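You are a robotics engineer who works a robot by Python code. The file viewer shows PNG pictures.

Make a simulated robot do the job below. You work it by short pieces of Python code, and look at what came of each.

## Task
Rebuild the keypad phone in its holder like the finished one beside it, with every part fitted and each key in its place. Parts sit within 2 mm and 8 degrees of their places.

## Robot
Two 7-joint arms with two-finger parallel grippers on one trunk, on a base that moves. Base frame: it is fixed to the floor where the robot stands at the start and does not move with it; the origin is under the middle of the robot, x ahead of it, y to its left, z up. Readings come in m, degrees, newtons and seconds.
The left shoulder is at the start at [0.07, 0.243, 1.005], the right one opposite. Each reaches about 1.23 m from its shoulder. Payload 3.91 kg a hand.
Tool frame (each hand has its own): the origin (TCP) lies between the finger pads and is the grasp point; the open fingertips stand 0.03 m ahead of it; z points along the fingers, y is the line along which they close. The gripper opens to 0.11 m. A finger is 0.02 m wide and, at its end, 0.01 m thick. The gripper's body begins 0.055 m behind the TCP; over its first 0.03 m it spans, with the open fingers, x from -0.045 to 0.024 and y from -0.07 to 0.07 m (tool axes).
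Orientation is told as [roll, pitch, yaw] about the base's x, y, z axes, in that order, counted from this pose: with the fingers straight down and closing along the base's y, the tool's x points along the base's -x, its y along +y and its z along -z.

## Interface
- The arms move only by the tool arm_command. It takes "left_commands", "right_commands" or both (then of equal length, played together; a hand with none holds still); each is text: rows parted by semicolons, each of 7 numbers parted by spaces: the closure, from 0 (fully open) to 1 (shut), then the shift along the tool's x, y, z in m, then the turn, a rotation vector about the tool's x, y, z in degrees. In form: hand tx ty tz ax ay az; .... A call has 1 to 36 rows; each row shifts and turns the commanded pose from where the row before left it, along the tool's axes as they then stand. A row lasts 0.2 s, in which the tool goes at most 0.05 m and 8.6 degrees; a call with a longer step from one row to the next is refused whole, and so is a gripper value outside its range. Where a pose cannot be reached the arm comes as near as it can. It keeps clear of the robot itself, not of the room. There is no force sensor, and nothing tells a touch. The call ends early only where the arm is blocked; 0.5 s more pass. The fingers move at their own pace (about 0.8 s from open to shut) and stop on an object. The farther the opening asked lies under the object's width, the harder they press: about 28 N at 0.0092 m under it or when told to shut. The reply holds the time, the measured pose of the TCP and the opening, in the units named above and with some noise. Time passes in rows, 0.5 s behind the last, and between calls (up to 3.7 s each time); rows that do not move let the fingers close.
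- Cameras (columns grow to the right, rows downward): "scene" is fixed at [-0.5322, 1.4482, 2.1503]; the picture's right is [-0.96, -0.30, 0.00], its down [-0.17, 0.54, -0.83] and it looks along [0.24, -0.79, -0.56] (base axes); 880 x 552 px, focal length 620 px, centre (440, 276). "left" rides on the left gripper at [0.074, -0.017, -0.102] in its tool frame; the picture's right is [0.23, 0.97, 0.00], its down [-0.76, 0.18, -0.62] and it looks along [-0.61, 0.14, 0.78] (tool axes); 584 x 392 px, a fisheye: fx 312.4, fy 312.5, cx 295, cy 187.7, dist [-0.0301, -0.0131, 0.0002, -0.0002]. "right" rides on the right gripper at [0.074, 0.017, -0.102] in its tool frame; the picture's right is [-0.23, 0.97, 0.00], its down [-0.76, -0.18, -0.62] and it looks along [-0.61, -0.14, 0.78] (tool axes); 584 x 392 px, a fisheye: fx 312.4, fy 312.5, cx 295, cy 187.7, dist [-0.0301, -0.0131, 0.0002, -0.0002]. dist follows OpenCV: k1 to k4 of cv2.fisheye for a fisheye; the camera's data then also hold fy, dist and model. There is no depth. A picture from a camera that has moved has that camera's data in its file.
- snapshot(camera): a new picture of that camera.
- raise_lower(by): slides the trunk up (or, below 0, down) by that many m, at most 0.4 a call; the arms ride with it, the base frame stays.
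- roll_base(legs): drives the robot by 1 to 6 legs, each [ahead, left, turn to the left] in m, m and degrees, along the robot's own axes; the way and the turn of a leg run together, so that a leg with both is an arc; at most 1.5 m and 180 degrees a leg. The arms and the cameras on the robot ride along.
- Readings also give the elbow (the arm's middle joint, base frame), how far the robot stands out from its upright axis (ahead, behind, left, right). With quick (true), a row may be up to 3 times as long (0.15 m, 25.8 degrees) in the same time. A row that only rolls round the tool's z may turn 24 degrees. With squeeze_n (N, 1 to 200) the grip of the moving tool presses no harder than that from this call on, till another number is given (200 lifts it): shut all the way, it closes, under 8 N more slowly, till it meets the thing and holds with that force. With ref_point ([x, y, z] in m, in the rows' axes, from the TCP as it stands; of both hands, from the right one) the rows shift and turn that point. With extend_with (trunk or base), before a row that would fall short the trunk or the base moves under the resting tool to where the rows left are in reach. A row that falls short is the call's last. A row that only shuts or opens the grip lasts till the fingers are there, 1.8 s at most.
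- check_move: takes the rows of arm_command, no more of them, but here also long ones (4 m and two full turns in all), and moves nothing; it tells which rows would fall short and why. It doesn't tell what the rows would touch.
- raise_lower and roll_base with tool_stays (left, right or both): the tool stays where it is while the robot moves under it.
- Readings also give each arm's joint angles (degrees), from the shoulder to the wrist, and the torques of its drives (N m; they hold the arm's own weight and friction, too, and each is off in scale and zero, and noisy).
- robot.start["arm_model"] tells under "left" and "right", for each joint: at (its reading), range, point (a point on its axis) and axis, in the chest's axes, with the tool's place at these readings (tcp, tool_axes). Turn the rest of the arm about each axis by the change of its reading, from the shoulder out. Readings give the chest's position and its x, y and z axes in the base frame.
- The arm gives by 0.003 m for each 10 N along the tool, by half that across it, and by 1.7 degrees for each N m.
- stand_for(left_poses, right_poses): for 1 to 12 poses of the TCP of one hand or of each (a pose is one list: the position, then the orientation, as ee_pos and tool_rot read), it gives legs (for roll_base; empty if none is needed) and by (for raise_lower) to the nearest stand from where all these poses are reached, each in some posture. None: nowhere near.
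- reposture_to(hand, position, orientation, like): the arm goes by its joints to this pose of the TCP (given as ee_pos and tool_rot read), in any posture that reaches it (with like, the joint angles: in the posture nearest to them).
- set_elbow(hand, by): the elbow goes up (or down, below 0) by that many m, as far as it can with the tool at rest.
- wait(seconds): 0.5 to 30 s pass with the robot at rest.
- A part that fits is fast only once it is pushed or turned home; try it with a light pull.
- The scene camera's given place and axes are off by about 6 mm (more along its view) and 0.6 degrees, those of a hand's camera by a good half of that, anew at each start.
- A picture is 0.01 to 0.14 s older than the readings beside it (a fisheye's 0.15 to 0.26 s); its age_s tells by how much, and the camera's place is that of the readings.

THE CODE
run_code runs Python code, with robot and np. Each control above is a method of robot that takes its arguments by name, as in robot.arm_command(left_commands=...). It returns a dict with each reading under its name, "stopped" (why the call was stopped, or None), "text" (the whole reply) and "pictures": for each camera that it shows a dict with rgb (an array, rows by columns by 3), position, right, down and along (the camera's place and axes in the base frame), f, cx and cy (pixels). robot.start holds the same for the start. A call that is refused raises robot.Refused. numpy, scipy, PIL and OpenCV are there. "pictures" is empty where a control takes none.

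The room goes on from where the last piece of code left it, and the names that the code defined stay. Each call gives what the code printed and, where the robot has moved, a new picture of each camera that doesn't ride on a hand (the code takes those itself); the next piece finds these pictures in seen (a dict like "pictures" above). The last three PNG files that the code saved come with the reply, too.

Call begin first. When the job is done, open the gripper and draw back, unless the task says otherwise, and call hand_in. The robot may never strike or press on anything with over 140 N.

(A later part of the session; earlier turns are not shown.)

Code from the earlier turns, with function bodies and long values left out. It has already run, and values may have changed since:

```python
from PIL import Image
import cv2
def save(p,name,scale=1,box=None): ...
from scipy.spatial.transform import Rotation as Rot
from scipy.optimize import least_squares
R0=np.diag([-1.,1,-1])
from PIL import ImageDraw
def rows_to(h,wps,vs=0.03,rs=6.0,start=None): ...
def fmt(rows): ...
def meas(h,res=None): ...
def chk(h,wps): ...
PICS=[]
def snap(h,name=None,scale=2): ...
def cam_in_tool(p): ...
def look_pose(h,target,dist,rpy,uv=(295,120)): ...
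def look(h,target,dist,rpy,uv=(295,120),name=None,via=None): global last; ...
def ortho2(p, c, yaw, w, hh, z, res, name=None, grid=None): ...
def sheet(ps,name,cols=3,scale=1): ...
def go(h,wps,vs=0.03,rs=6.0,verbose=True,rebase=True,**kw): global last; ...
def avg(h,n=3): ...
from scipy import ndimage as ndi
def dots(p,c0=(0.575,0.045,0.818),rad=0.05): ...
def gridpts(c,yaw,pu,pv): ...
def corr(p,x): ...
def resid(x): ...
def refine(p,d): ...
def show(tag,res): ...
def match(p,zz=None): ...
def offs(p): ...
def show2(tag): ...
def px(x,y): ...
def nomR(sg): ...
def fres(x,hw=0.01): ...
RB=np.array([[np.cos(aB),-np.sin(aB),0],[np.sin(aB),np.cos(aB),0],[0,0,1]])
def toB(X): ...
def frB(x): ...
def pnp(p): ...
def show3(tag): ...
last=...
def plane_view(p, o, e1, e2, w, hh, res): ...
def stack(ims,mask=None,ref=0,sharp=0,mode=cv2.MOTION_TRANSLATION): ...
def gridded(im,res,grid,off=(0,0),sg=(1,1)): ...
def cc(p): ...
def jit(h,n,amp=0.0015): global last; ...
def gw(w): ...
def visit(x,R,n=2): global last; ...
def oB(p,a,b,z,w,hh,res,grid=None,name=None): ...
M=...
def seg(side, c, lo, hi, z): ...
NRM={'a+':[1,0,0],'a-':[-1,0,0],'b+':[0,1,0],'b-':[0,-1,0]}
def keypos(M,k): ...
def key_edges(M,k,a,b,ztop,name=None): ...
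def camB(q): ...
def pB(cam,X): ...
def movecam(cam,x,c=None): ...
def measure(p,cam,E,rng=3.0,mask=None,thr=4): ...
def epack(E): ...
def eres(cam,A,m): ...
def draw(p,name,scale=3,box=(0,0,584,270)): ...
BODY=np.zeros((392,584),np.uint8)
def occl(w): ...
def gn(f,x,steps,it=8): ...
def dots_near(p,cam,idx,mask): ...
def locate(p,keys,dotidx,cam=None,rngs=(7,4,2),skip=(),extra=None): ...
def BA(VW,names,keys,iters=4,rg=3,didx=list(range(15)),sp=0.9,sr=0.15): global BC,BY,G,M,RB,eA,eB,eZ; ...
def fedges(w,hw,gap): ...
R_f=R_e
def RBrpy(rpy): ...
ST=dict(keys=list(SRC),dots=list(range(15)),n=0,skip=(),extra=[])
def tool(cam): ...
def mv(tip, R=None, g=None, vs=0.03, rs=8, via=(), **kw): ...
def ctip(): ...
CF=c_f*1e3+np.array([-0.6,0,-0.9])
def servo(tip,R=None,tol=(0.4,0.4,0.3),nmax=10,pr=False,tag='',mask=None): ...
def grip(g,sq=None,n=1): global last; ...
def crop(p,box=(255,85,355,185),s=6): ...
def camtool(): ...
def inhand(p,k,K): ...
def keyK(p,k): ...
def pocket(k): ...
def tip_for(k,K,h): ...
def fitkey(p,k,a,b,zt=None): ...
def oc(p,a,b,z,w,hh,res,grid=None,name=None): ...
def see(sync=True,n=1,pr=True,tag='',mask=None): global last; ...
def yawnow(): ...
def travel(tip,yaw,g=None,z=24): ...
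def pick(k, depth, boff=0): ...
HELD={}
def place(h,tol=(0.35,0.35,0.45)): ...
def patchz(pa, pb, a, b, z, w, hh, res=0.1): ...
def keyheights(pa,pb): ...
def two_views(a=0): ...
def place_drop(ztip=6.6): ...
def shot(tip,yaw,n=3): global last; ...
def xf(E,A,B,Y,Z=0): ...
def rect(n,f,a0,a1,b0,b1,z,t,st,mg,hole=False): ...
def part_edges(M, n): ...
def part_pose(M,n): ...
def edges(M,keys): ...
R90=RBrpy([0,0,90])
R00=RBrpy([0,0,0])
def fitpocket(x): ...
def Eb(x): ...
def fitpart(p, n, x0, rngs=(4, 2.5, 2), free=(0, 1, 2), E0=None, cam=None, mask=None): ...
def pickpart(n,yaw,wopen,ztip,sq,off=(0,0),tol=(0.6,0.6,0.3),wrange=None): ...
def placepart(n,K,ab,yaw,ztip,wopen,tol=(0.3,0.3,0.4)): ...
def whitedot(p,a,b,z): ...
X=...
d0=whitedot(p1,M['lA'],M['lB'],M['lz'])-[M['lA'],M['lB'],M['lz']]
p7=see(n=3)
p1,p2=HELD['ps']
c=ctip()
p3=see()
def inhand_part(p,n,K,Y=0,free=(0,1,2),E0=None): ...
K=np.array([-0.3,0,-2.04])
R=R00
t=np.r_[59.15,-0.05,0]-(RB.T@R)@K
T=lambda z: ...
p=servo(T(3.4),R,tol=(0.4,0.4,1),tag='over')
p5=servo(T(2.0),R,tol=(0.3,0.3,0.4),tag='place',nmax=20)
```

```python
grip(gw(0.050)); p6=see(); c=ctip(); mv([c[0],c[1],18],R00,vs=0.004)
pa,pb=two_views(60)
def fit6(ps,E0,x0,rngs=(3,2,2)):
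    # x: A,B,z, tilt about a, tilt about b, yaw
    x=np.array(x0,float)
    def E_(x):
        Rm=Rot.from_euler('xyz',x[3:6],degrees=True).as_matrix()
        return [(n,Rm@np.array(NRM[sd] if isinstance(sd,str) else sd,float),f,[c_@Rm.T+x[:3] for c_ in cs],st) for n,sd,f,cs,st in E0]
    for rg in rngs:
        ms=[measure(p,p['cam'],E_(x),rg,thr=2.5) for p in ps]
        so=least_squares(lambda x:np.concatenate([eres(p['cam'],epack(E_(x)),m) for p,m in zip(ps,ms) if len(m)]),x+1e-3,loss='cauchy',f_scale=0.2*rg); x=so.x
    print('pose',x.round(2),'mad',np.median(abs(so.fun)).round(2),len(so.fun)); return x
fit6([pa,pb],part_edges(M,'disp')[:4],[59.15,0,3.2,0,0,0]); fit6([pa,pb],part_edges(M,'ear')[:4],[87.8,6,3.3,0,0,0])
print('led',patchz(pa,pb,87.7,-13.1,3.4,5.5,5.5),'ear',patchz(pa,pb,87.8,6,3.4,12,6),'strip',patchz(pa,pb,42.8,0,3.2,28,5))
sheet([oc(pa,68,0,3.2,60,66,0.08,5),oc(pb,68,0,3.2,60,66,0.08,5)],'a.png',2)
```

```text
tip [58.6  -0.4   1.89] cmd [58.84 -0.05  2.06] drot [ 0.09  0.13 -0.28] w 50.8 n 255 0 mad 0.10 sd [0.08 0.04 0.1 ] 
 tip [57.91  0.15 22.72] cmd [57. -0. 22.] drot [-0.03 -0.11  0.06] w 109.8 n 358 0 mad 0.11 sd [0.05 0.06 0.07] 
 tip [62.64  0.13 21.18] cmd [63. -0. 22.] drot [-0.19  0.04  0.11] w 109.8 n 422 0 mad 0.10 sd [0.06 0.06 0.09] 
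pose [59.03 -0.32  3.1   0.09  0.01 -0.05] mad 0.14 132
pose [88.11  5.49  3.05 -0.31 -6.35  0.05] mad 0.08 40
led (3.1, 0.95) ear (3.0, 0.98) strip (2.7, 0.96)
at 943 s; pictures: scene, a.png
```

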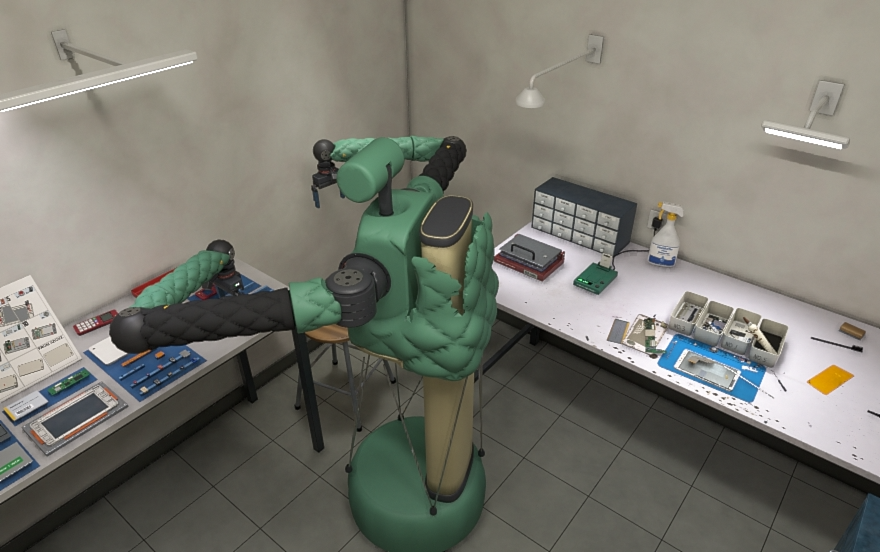

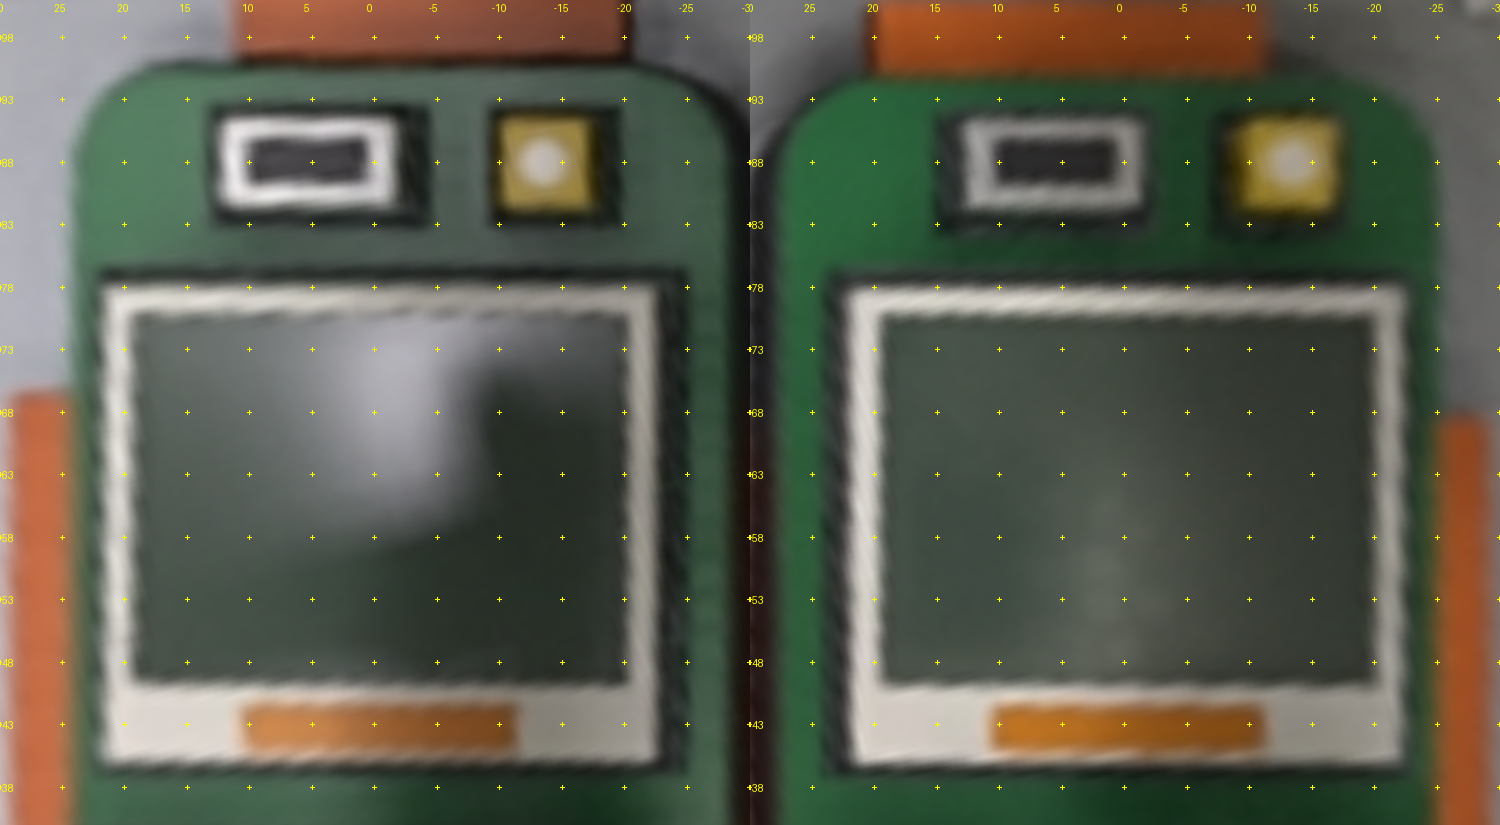

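```python
def press(a,b,yaw,ztop,over,step=1.0,pr=True):
    R=RBrpy([0,0,yaw]); travel([a,b,ztop+8],yaw,z=max(16,ztop+10)); see(pr=False)
    mv([a,b,ztop+3],R,vs=0.005); see(pr=False); mv([a,b,ztop+1.5],R,vs=0.005); see(pr=False); log=[]
    for d in np.arange(0,over+1e-6,step):
        mv([a,b,ztop-d],R,vs=0.002); p=see(sync=False,pr=False); log.append((round(ztop-d,1),round(p['tip'][2],2),last['left_joint torques'][0]))
    if pr: print('press',a,b,log)
    mv([a,b,ztop+1],R,vs=0.002); mv([a,b,ztop+8],R,vs=0.004); return p
travel([59,0,24],90); grip(1.0,20)
press(55,0,90,3.0,3.0)
press(87.8,6,90,3.0,2.0)
press(87.8,-13,90,3.0,2.0)
```

```text
press 55 0 [(3.0, 3.33, 42.7), (2.0, 3.25, 42.43), (1.0, 3.2, 39.91), (0.0, 3.12, 39.35)]
press 87.8 6 [(3.0, 3.3, 44.19), (2.0, 3.22, 43.98), (1.0, 3.16, 41.2)]
press 87.8 -13 [(3.0, 3.16, 45.25), (2.0, 3.1, 42.88), (1.0, 3.07, 43.3)]
at 977 s; pictures: scene
```

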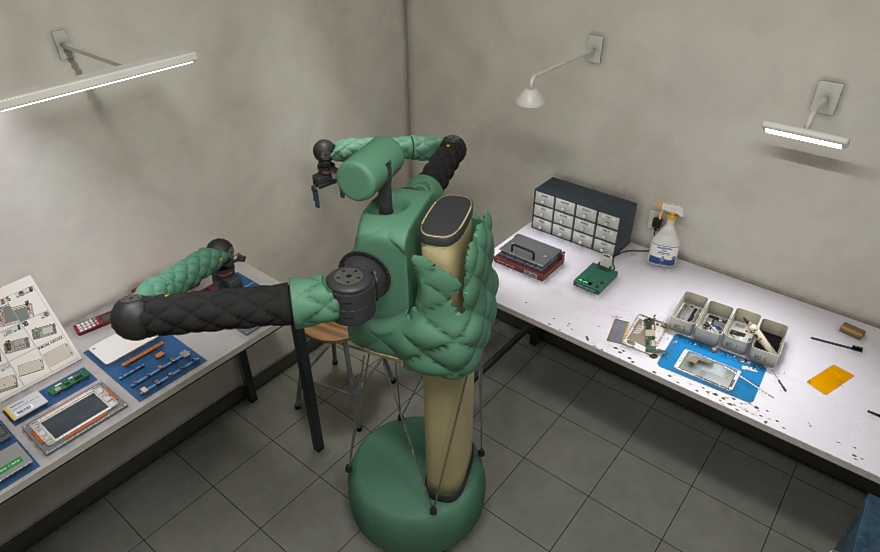

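```python
travel([59,-0.3,16],0,gw(0.052)); see(pr=False); mv([59,-0.3,7],R00,vs=0.004); see(pr=False); mv([59,-0.3,4],R00,vs=0.004); see(pr=False)
p1=servo([59,-0.3,1.9],R00,tol=(0.5,0.4,0.3),nmax=15)
print(grip(1.0,4)); p2=see(); Ed=part_edges(M,'disp')[:4]
print(fitpart(p2,'disp',[59.03,-0.32,0,3.1],E0=Ed))
c=ctip(); mv([c[0],c[1],c[2]+1.5],R00,vs=0.001); p3=see(sync=False)
print(fitpart(p3,'disp',[59.03,-0.32,0,3.1],E0=Ed))
mv(c,R00,vs=0.001); p4=see(sync=False); print(fitpart(p4,'disp',[59.03,-0.32,0,3.1],E0=Ed))
grip(gw(0.051)); mv([c[0],c[1],16],R00,vs=0.004); p5=see(); print(fitpart(p5,'disp',[59.03,-0.32,0,3.1],E0=Ed))
sheet([crop(p,(220,60,400,200),s=3) for p in(p2,p3,p4)],'a.png')
```

```text
servo 15 err [-0.6   0.81  0.34] mean err [-0.15  0.2   0.08] mad 0.11 255
0.0437
 tip [57.76  0.16  2.21] cmd [58.85 -0.1   1.98] drot [ 0.16  0.02 -0.03] w 43.7 n 258 0 mad 0.10 sd [0.08 0.04 0.1 ] 
(array([58.6036,  0.1652,  0.0937,  3.1   ]), 0.14079525635818396, 66)
 tip [58.3   0.5   2.82] cmd [58.58 -0.03  3.54] drot [ 0.19  0.03 -0.03] w 43.7 n 258 0 mad 0.11 sd [0.08 0.04 0.1 ] 
(array([59.5031,  0.587 ,  0.1034,  3.1   ]), 0.2746207935898705, 66)
 tip [58.68 -0.36  2.27] cmd [58.58 -0.03  2.04] drot [ 0.21  0.04 -0.04] w 43.7 n 255 0 mad 0.10 sd [0.08 0.04 0.1 ] 
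(array([59.4814, -0.3015,  0.0774,  3.1   ]), 0.30343101886431, 66)
 tip [58.6   0.38 15.96] cmd [58.58 -0.03 16.  ] drot [ 0.27  0.07 -0.02] w 50.7 n 258 0 mad 0.09 sd [0.09 0.05 0.12] 
(array([59.2271, -0.5057, -0.0551,  3.1   ]), 0.07375201450814159, 66)
at 1008 s; pictures: scene, a.png
```

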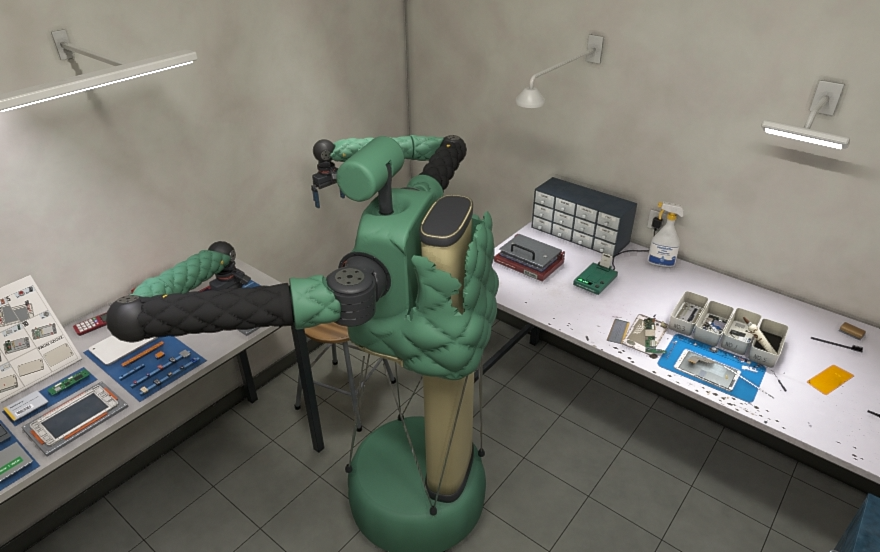

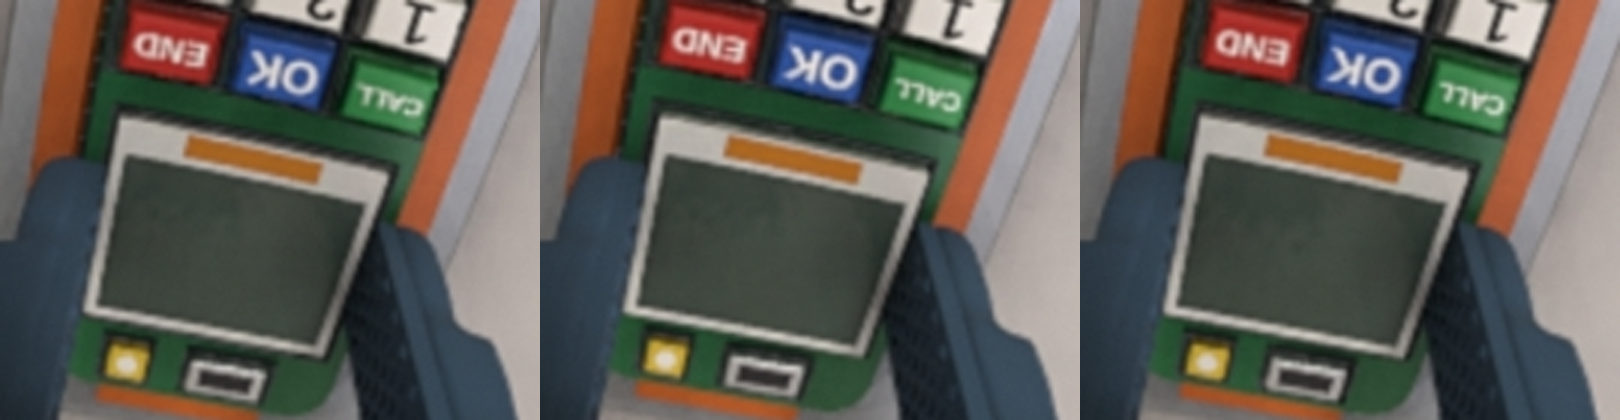

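```python
K=pickpart('cover',90,0.068,-12.3,16,tol=(0.6,0.8,0.5)); p1,p2=HELD['ps']
def covermask(tip,Rt,K,Y,grow=2):
    X=tip+Rt@K; c,s_=np.cos(np.radians(Y)),np.sin(np.radians(Y)); pts=[]
    for z in(0,-7.5):
        for u in np.linspace(-1,1,15):
            for a_,b_ in((u*70,29),(u*70,-29),(70,u*29),(-70,u*29)): pts.append([X[0]+c*a_-s_*b_,X[1]+s_*a_+c*b_,X[2]+z])
    cam=(tip-Rt@(np.array([0,0,30.])-CF),Rt@R_f); m=np.zeros_like(BODY)
    cv2.fillConvexPoly(m,cv2.convexHull(pB(cam,np.array(pts)).round().astype(np.int32)),1); return cv2.dilate(m,np.ones((2*grow+1,2*grow+1),np.uint8))
CM=covermask(p2['tip'],p2['Rt'],K,90)
c=ctip(); mv([c[0],c[1],-6],R90,vs=0.002); mv([c[0],c[1],24],R90,vs=0.01); p3=see(mask=CM)
Ec=part_edges(M,'cover')
for p in(p2,p3):
    X=p['tip']+p['Rt']@K; x=fit6([p],Ec,[X[0],X[1],X[2],0,0,90]); print('K',((x[:3]-p['tip'])@p['Rt']).round(2),'rel rot',Rot.from_matrix(p['Rt'].T@Rot.from_euler('xyz',x[3:],degrees=True).as_matrix()@R0).as_rotvec(degrees=True).round(2))
sheet([crop(p,(150,0,450,260),s=1.9) for p in(p1,p2,p3)],'a.png')
```

```text
pick cover servo 2 err [ 0.17  0.69 -0.05] mean err [ 0.04  0.17 -0.01] mad 0.23 631
 tip [248.79 -47.3  -12.73] cmd [248.95 -47.42 -12.31] drot [-0.03  0.2   0.19] w 57.0 n 289 0 mad 0.24 sd [0.18 0.16 0.32] 
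 part at [248.85 -47.27  90.07  -7.38] 0.18 333 was [248.9  -47.6   89.98  -7.38]
 K [-0.02 -0.05 -5.35]
 tip [248.82 -48.15  23.11] cmd [248.91 -47.39  24.  ] drot [-0.09  0.27  0.1 ] w 57.0 n 360 0 mad 0.21 sd [0.12 0.16 0.32] 
pose [248.83 -47.24  -7.51   0.1    0.21  90.11] mad 0.18 333
K [-0.05 -0.02 -5.22] rel rot [0.07 0.11 0.09]
pose [248.89 -48.1   28.31   0.55   0.31  90.03] mad 0.23 333
K [-0.03 -0.05 -5.21] rel rot [-0.34  0.13  0.07]
at 1022 s; pictures: scene, a.png
```

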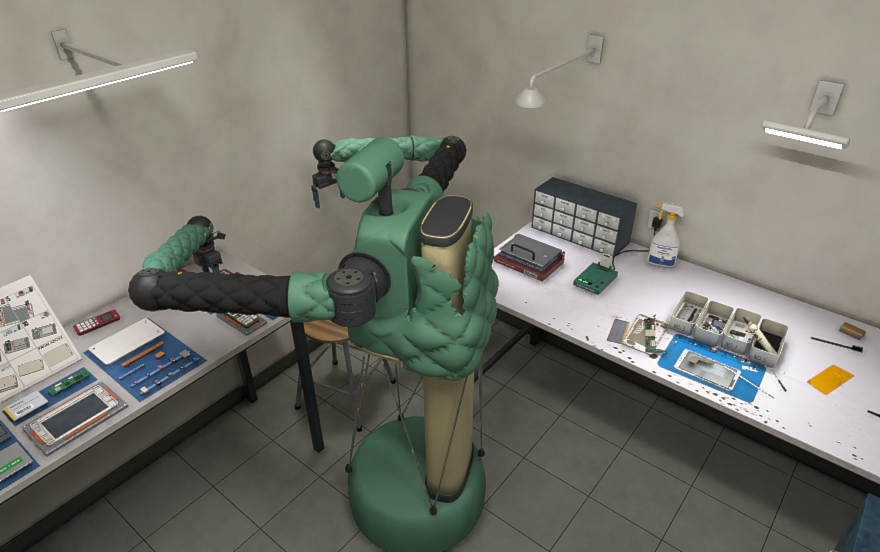

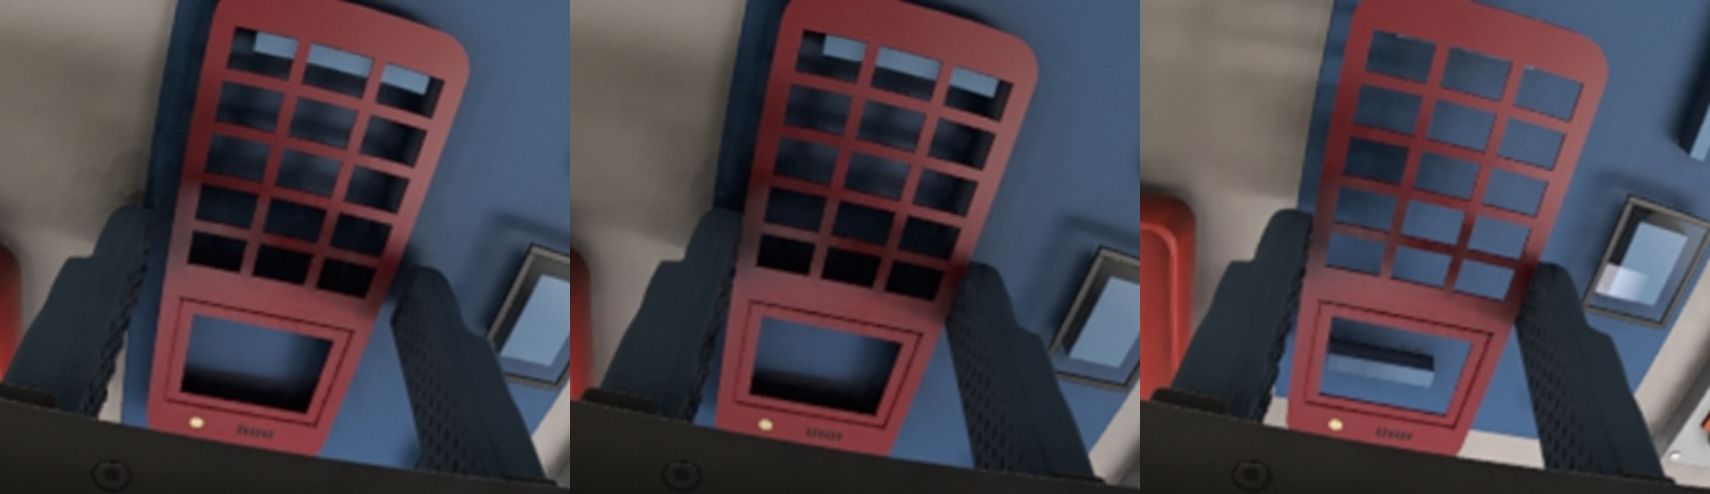

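```python
K=np.array([-0.03,-0.03,-5.25]); R=R00; t=np.r_[28.03,-0.03,0]-(RB.T@R)@K; T=lambda z:np.r_[t[:2],z]
def coverfit(p):
    X=p['tip']+p['Rt']@K; x=fit6([p],[e for e in Ec if e[0]!='cover'],[X[0],X[1],X[2],0,0,0]); print('   K',((x[:3]-p['tip'])@p['Rt']).round(2)); return x
travel(T(22),0,z=26); see(mask=CM)
for z in(14,10,7): mv(T(z),R,vs=0.004); p=see(mask=CM)
p=servo(T(4.5),R,tol=(0.4,0.4,0.6),mask=CM,pr=True); coverfit(p)
draw(p,'a.png'); save(p,'b.png',5,(180,0,440,200))
```

```text
tip [28.72  2.52 22.83] cmd [28.  0. 22.] drot [ 0.02 -0.01 -0.02] w 57.0 n 210 0 mad 0.06 sd [0.15 0.08 0.33] 
 tip [28.43 -1.64 14.46] cmd [28.  0. 14.] drot [ 0.01 -0.1   0.03] w 57.0 n 190 0 mad 0.07 sd [0.16 0.07 0.28] 
 tip [28.03 -0.7  10.64] cmd [28.  0. 10.] drot [-0.06 -0.16  0.02] w 57.0 n 176 0 mad 0.07 sd [0.17 0.07 0.28] 
 tip [27.69 -1.1   7.67] cmd [28.  0.  7.] drot [-0.07 -0.09  0.03] w 57.0 n 168 0 mad 0.07 sd [0.17 0.07 0.28] 
 tip [27.35 -0.35  5.97] cmd [28.   0.   4.5] drot [0.03 0.13 0.02] w 57.8 n 167 0 mad 0.07 sd [0.16 0.07 0.3 ] 
 tip [27.87 -0.09  4.93] cmd [28.   0.   4.5] drot [0.01 0.15 0.06] w 57.8 n 169 0 mad 0.07 sd [0.16 0.07 0.28] 
 servo 2 err [-0.13 -0.09  0.43] mean err [-0.03 -0.02  0.11] mad 0.07 169
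pose [28.02 -0.06 10.    0.02  1.84  0.04] mad 0.32 280
   K [-0.14  0.02 -5.07]
at 1032 s; pictures: scene, a.png, b.png
```

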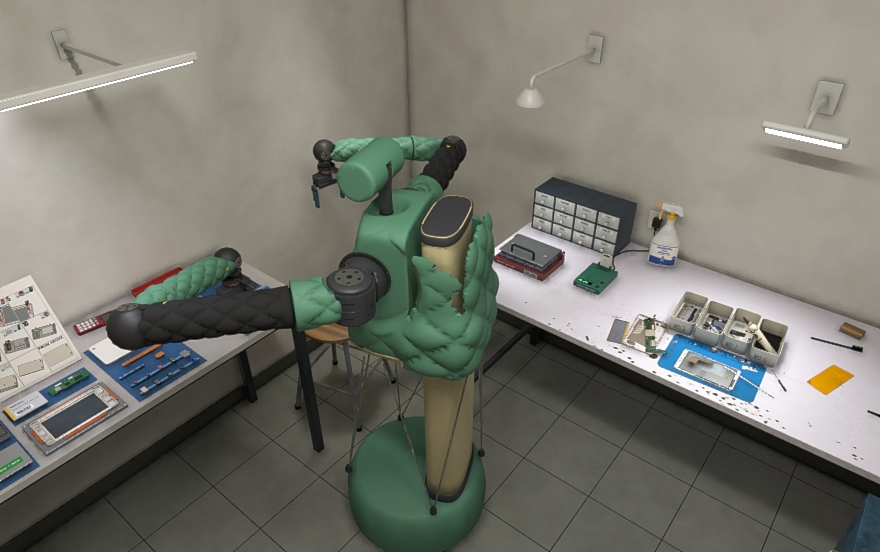

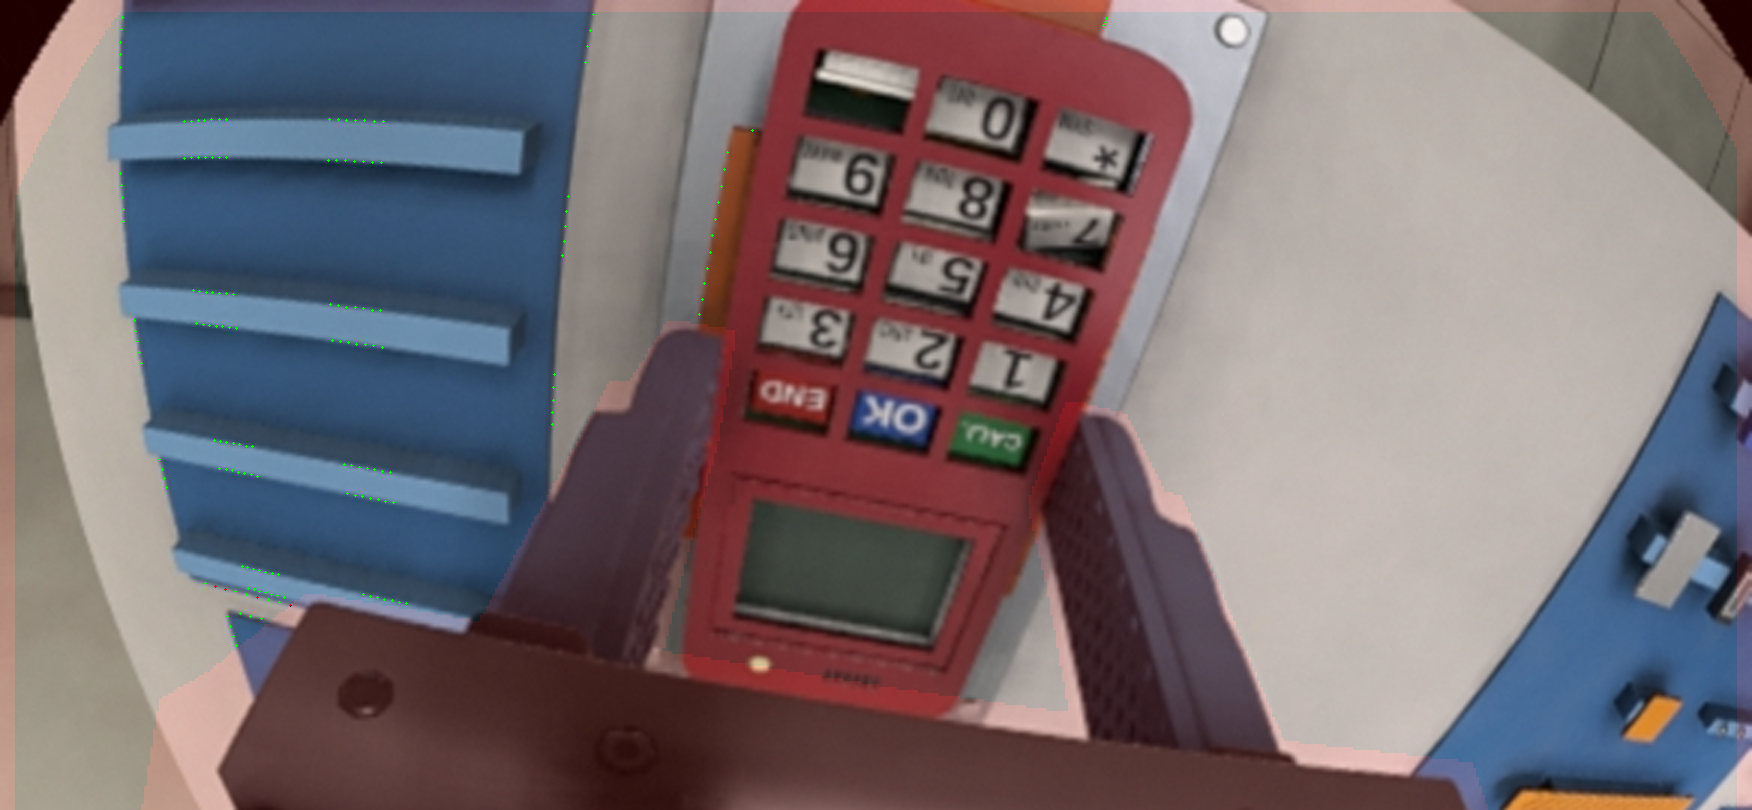

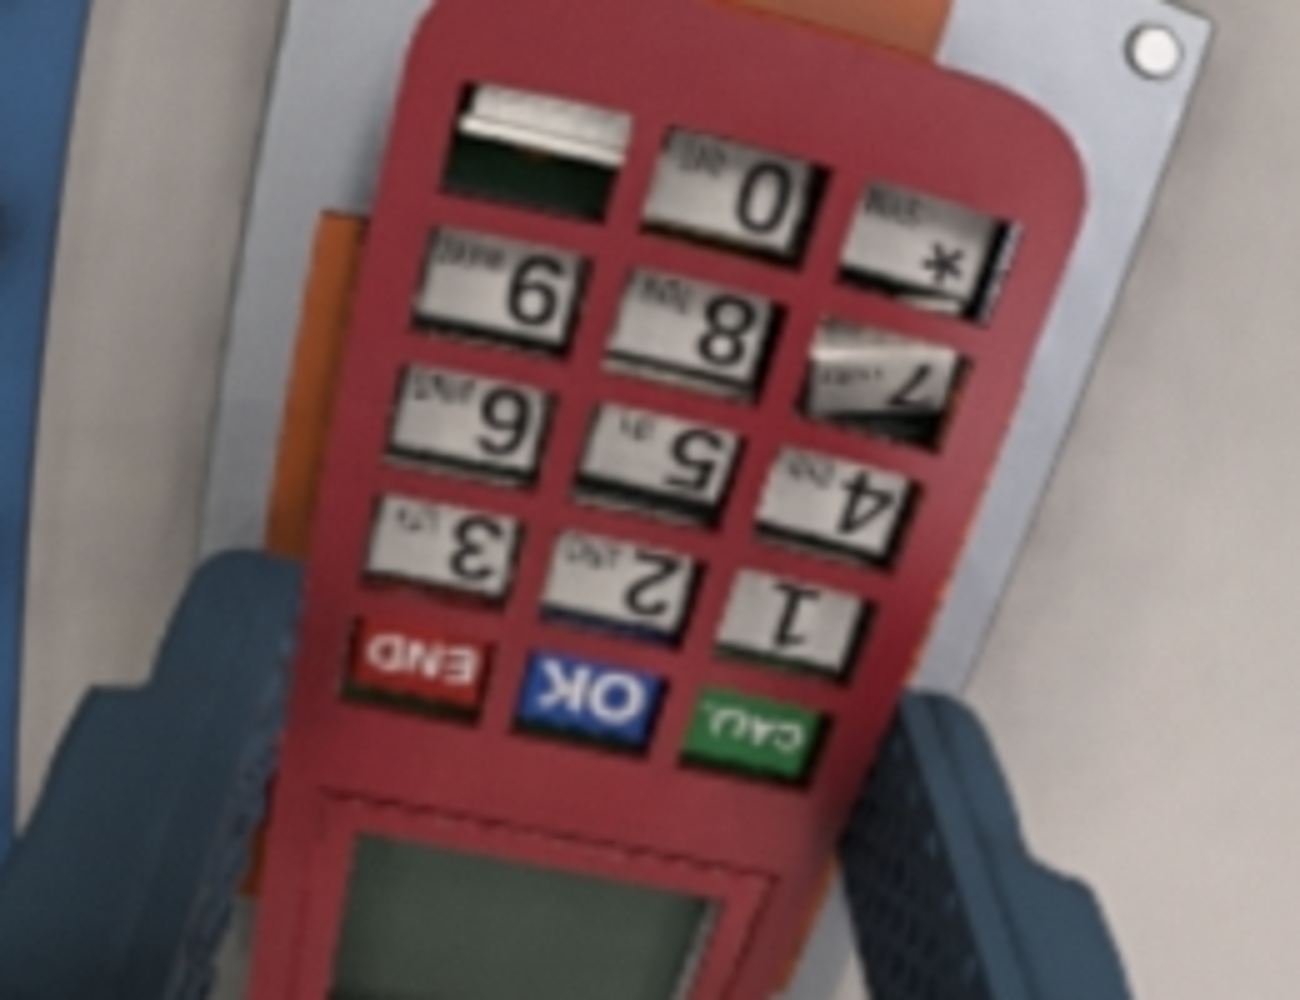

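```python
seq=PICS[-6:]
for q in seq:
    print(q['id'],q['tip'].round(2),q['w']); coverfit(q)
sheet([crop(q,(230,0,420,170),s=3) for q in seq],'a.png')
print(last['left_joint torques'])
```

```text
587 [28.72  2.52 22.83] 0.057
pose [28.73  2.51 28.2   0.91  0.25 -0.06] mad 0.34 272
   K [-0.01 -0.01 -5.38]
588 [28.43 -1.64 14.46] 0.057
pose [28.57 -1.6  19.34  0.18 -0.13  0.  ] mad 0.26 268
   K [-0.15  0.04 -4.88]
589 [28.03 -0.7  10.64] 0.057
pose [28.15 -0.68 15.38  0.29 -0.25 -0.01] mad 0.25 271
   K [-0.14  0.02 -4.74]
590 [27.69 -1.1   7.67] 0.057
pose [27.67 -1.07 12.85  0.23  0.11 -0.03] mad 0.26 286
   K [ 0.    0.02 -5.19]
591 [27.35 -0.35  5.97] 0.0578
pose [27.44 -0.33 11.11  0.36  1.22  0.01] mad 0.34 281
   K [-0.08  0.01 -5.15]
592 [27.87 -0.09  4.93] 0.0578
pose [28.02 -0.06 10.    0.02  1.84  0.04] mad 0.32 280
   K [-0.14  0.02 -5.07]
[41.26, 1.19, 14.84, 3.04, -0.47, 0.22, 0.17]
at 1032 s; pictures: a.png
```

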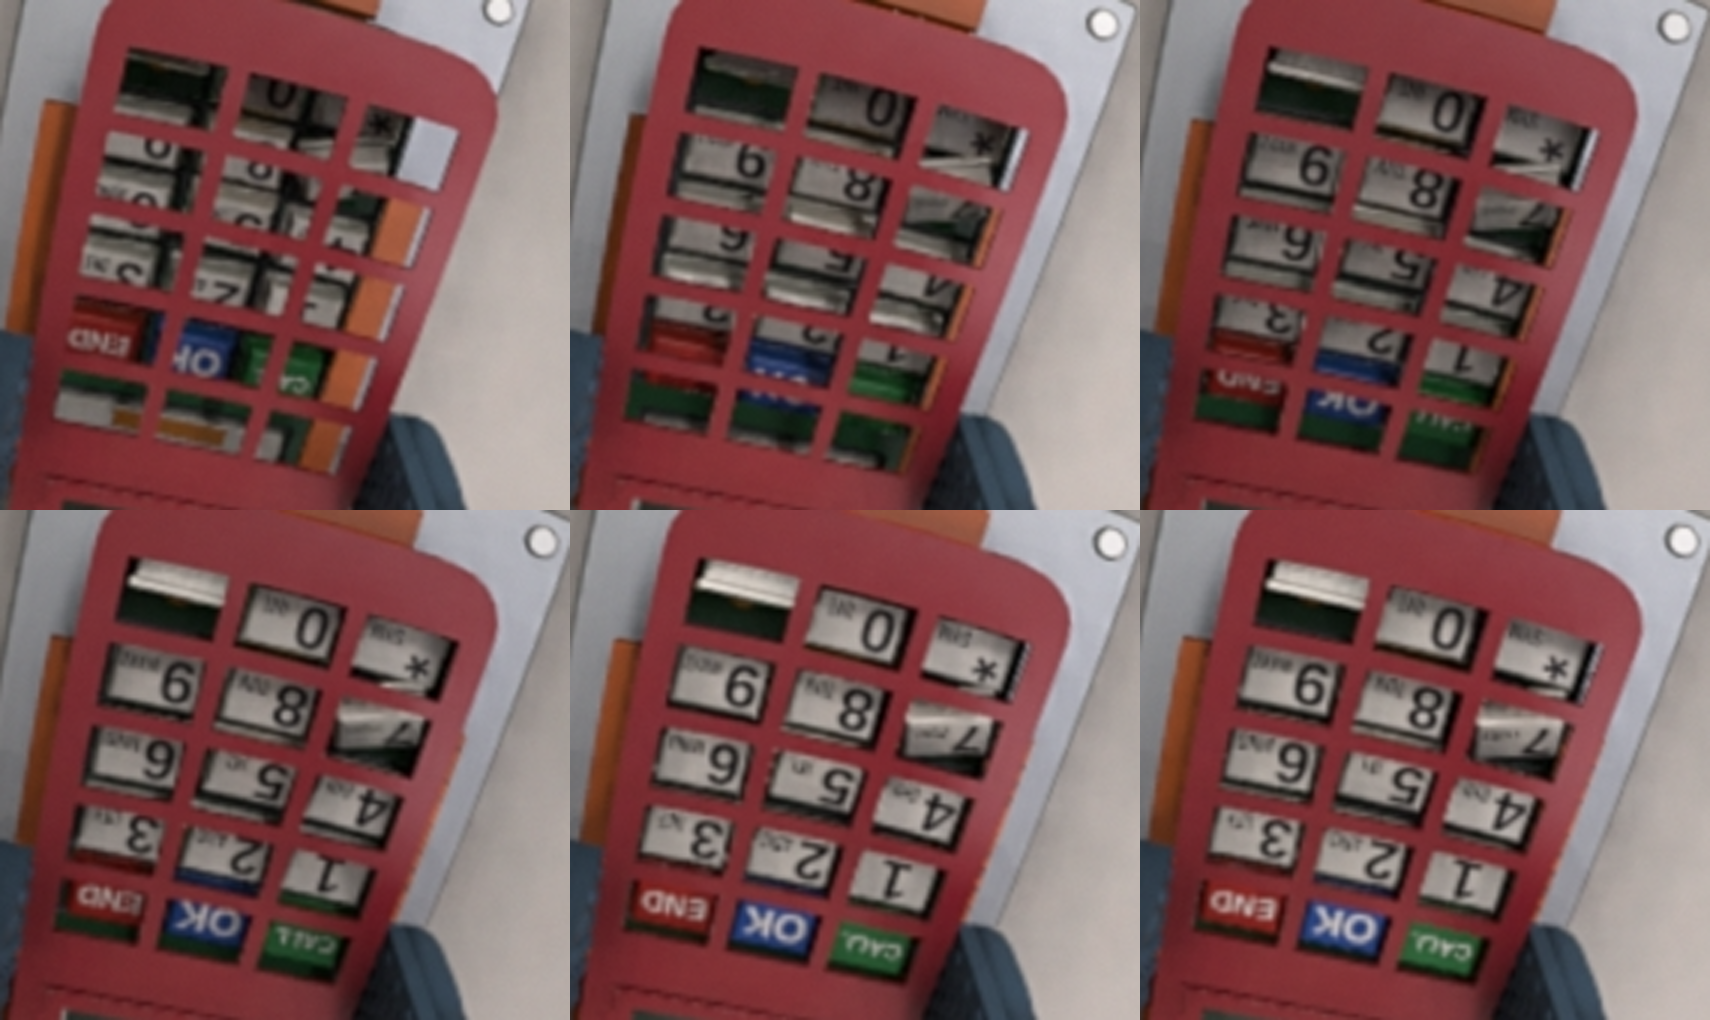

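```python
ims=[];ids=[]
for q in PICS[440:588]:
    if 'cam' not in q or 'tip' not in q: continue
    uv=pB(q['cam'],np.array([[-26,17,6.],[-26,-17,6],[-13,17,6]]))
    if (uv[:,0]>10).all() and (uv[:,0]<574).all() and (uv[:,1]>3).all() and (uv[:,1]<250).all(): ids.append(q['id'])
print(ids)
sel=ids[::max(1,len(ids)//17)]+[ids[-2]]
for i in sel:
    im=oc(PICS[i],-8,0,6,64,64,0.22); I=Image.fromarray(im); ImageDraw.Draw(I).text((2,2),'%d %s'%(i,PICS[i]['tip'].round(0)),fill=(255,255,0)); ims.append(np.array(I))
sheet(ims,'a.png',6)
```

```text
[440, 441, 442, 443, 450, 451, 453, 470, 471, 472, 473, 474, 475, 476, 477, 478, 479, 493, 494, 495, 496, 497, 498, 499, 500, 501, 502, 503, 504, 505, 506, 536, 537, 538, 539, 540, 541, 542, 543, 544, 545, 546, 547, 548, 549, 550, 551, 552, 553, 554, 555, 556, 586, 587]
at 1032 s; pictures: a.png
```

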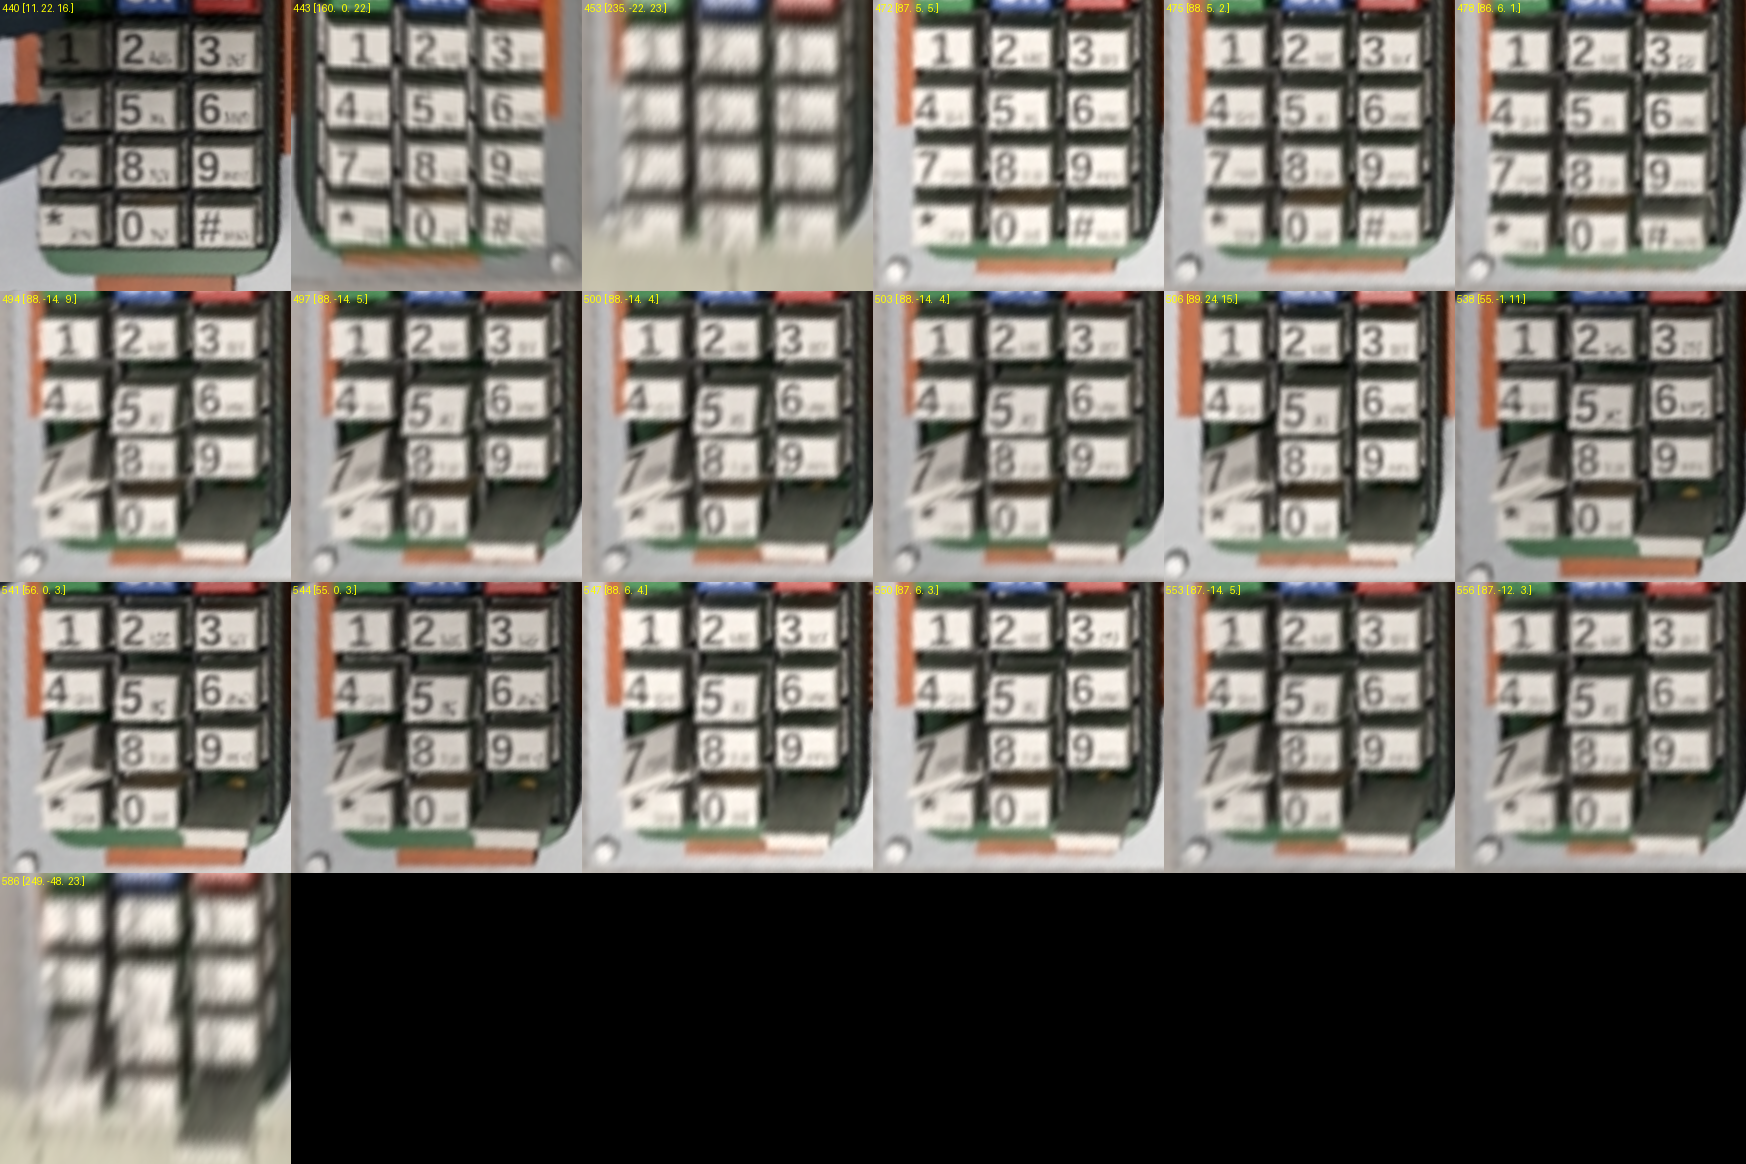

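```python
sheet([oc(PICS[i],28,0,0,80,160,0.2) for i in(477,478,479,493)],'b.png',4)
c=ctip(); mv([c[0],c[1],12],R00,vs=0.002); mv([c[0],c[1],28],R00,vs=0.005); p=see(mask=CM); coverfit(p)
travel([248.9,-47.6,14],90,z=28); see(mask=CM)
for z in(0,-6,-9): mv([248.9,-47.6,z],R90,vs=0.004); p=see(mask=CM)
p=servo([248.9,-47.6,-12.3],R90,tol=(0.8,0.8,0.6),mask=CM)
grip(gw(0.068)); c=ctip(); mv([c[0],c[1],24],R90,vs=0.006); p=see(); print(fit6([p],Ec,[248.9,-47.6,-7.4,0,0,90]))
pa,pb=two_views(0)
sheet([oc(pa,0,0,6,64,84,0.08,5),oc(pb,0,0,6,64,84,0.08,5)],'a.png',2)
```

```text
tip [27.07 -1.51 27.6 ] cmd [27.97 -0.02 28.  ] drot [-0.02 -0.07  0.03] w 57.3 n 203 0 mad 0.07 sd [0.17 0.08 0.31] 
pose [27.25 -1.51 32.77  0.03  1.83 -0.01] mad 0.25 257
   K [-0.18  0.   -5.17]
 tip [248.66 -47.45  13.7 ] cmd [248.9 -47.6  14. ] drot [-0.19 -0.11 -0.11] w 57.3 n 331 0 mad 0.19 sd [0.14 0.16 0.33] 
 tip [249.46 -47.31  -0.71] cmd [248.9 -47.6   0. ] drot [-0.21 -0.16 -0.12] w 57.3 n 293 0 mad 0.21 sd [0.17 0.16 0.33] 
 tip [249.32 -47.08  -6.7 ] cmd [248.9 -47.6  -6. ] drot [ 0.12  0.36 -0.07] w 57.3 n 291 0 mad 0.25 sd [0.18 0.16 0.33] 
 tip [248.74 -47.23  -9.81] cmd [248.9 -47.6  -9. ] drot [ 0.25  0.35 -0.09] w 57.3 n 290 0 mad 0.24 sd [0.18 0.16 0.32] 
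 servo 1 err [ 0.41  0.35 -0.19] mean err [ 0.1   0.09 -0.05] mad 0.23 288
 tip [249.56 -48.    23.04] cmd [249.   -47.51  24.  ] drot [-0.12 -0.13  0.  ] w 68.8 n 373 0 mad 0.18 sd [0.08 0.12 0.15] 
pose [249.63 -47.41  -6.88  -0.05   0.47  90.  ] mad 0.13 357
[249.629  -47.4062  -6.8813  -0.0542   0.4671  89.9969]
 tip [-3.19 -1.39 23.77] cmd [-3. -0. 22.] drot [ 0.29 -0.15 -0.03] w 109.9 n 216 0 mad 0.10 sd [0.08 0.08 0.12] 
 tip [ 3.54  1.84 19.95] cmd [ 3.  0. 22.] drot [ 0.05  0.13 -0.12] w 109.9 n 235 0 mad 0.09 sd [0.07 0.07 0.13]
at 1055 s; pictures: scene, b.png, a.png
```

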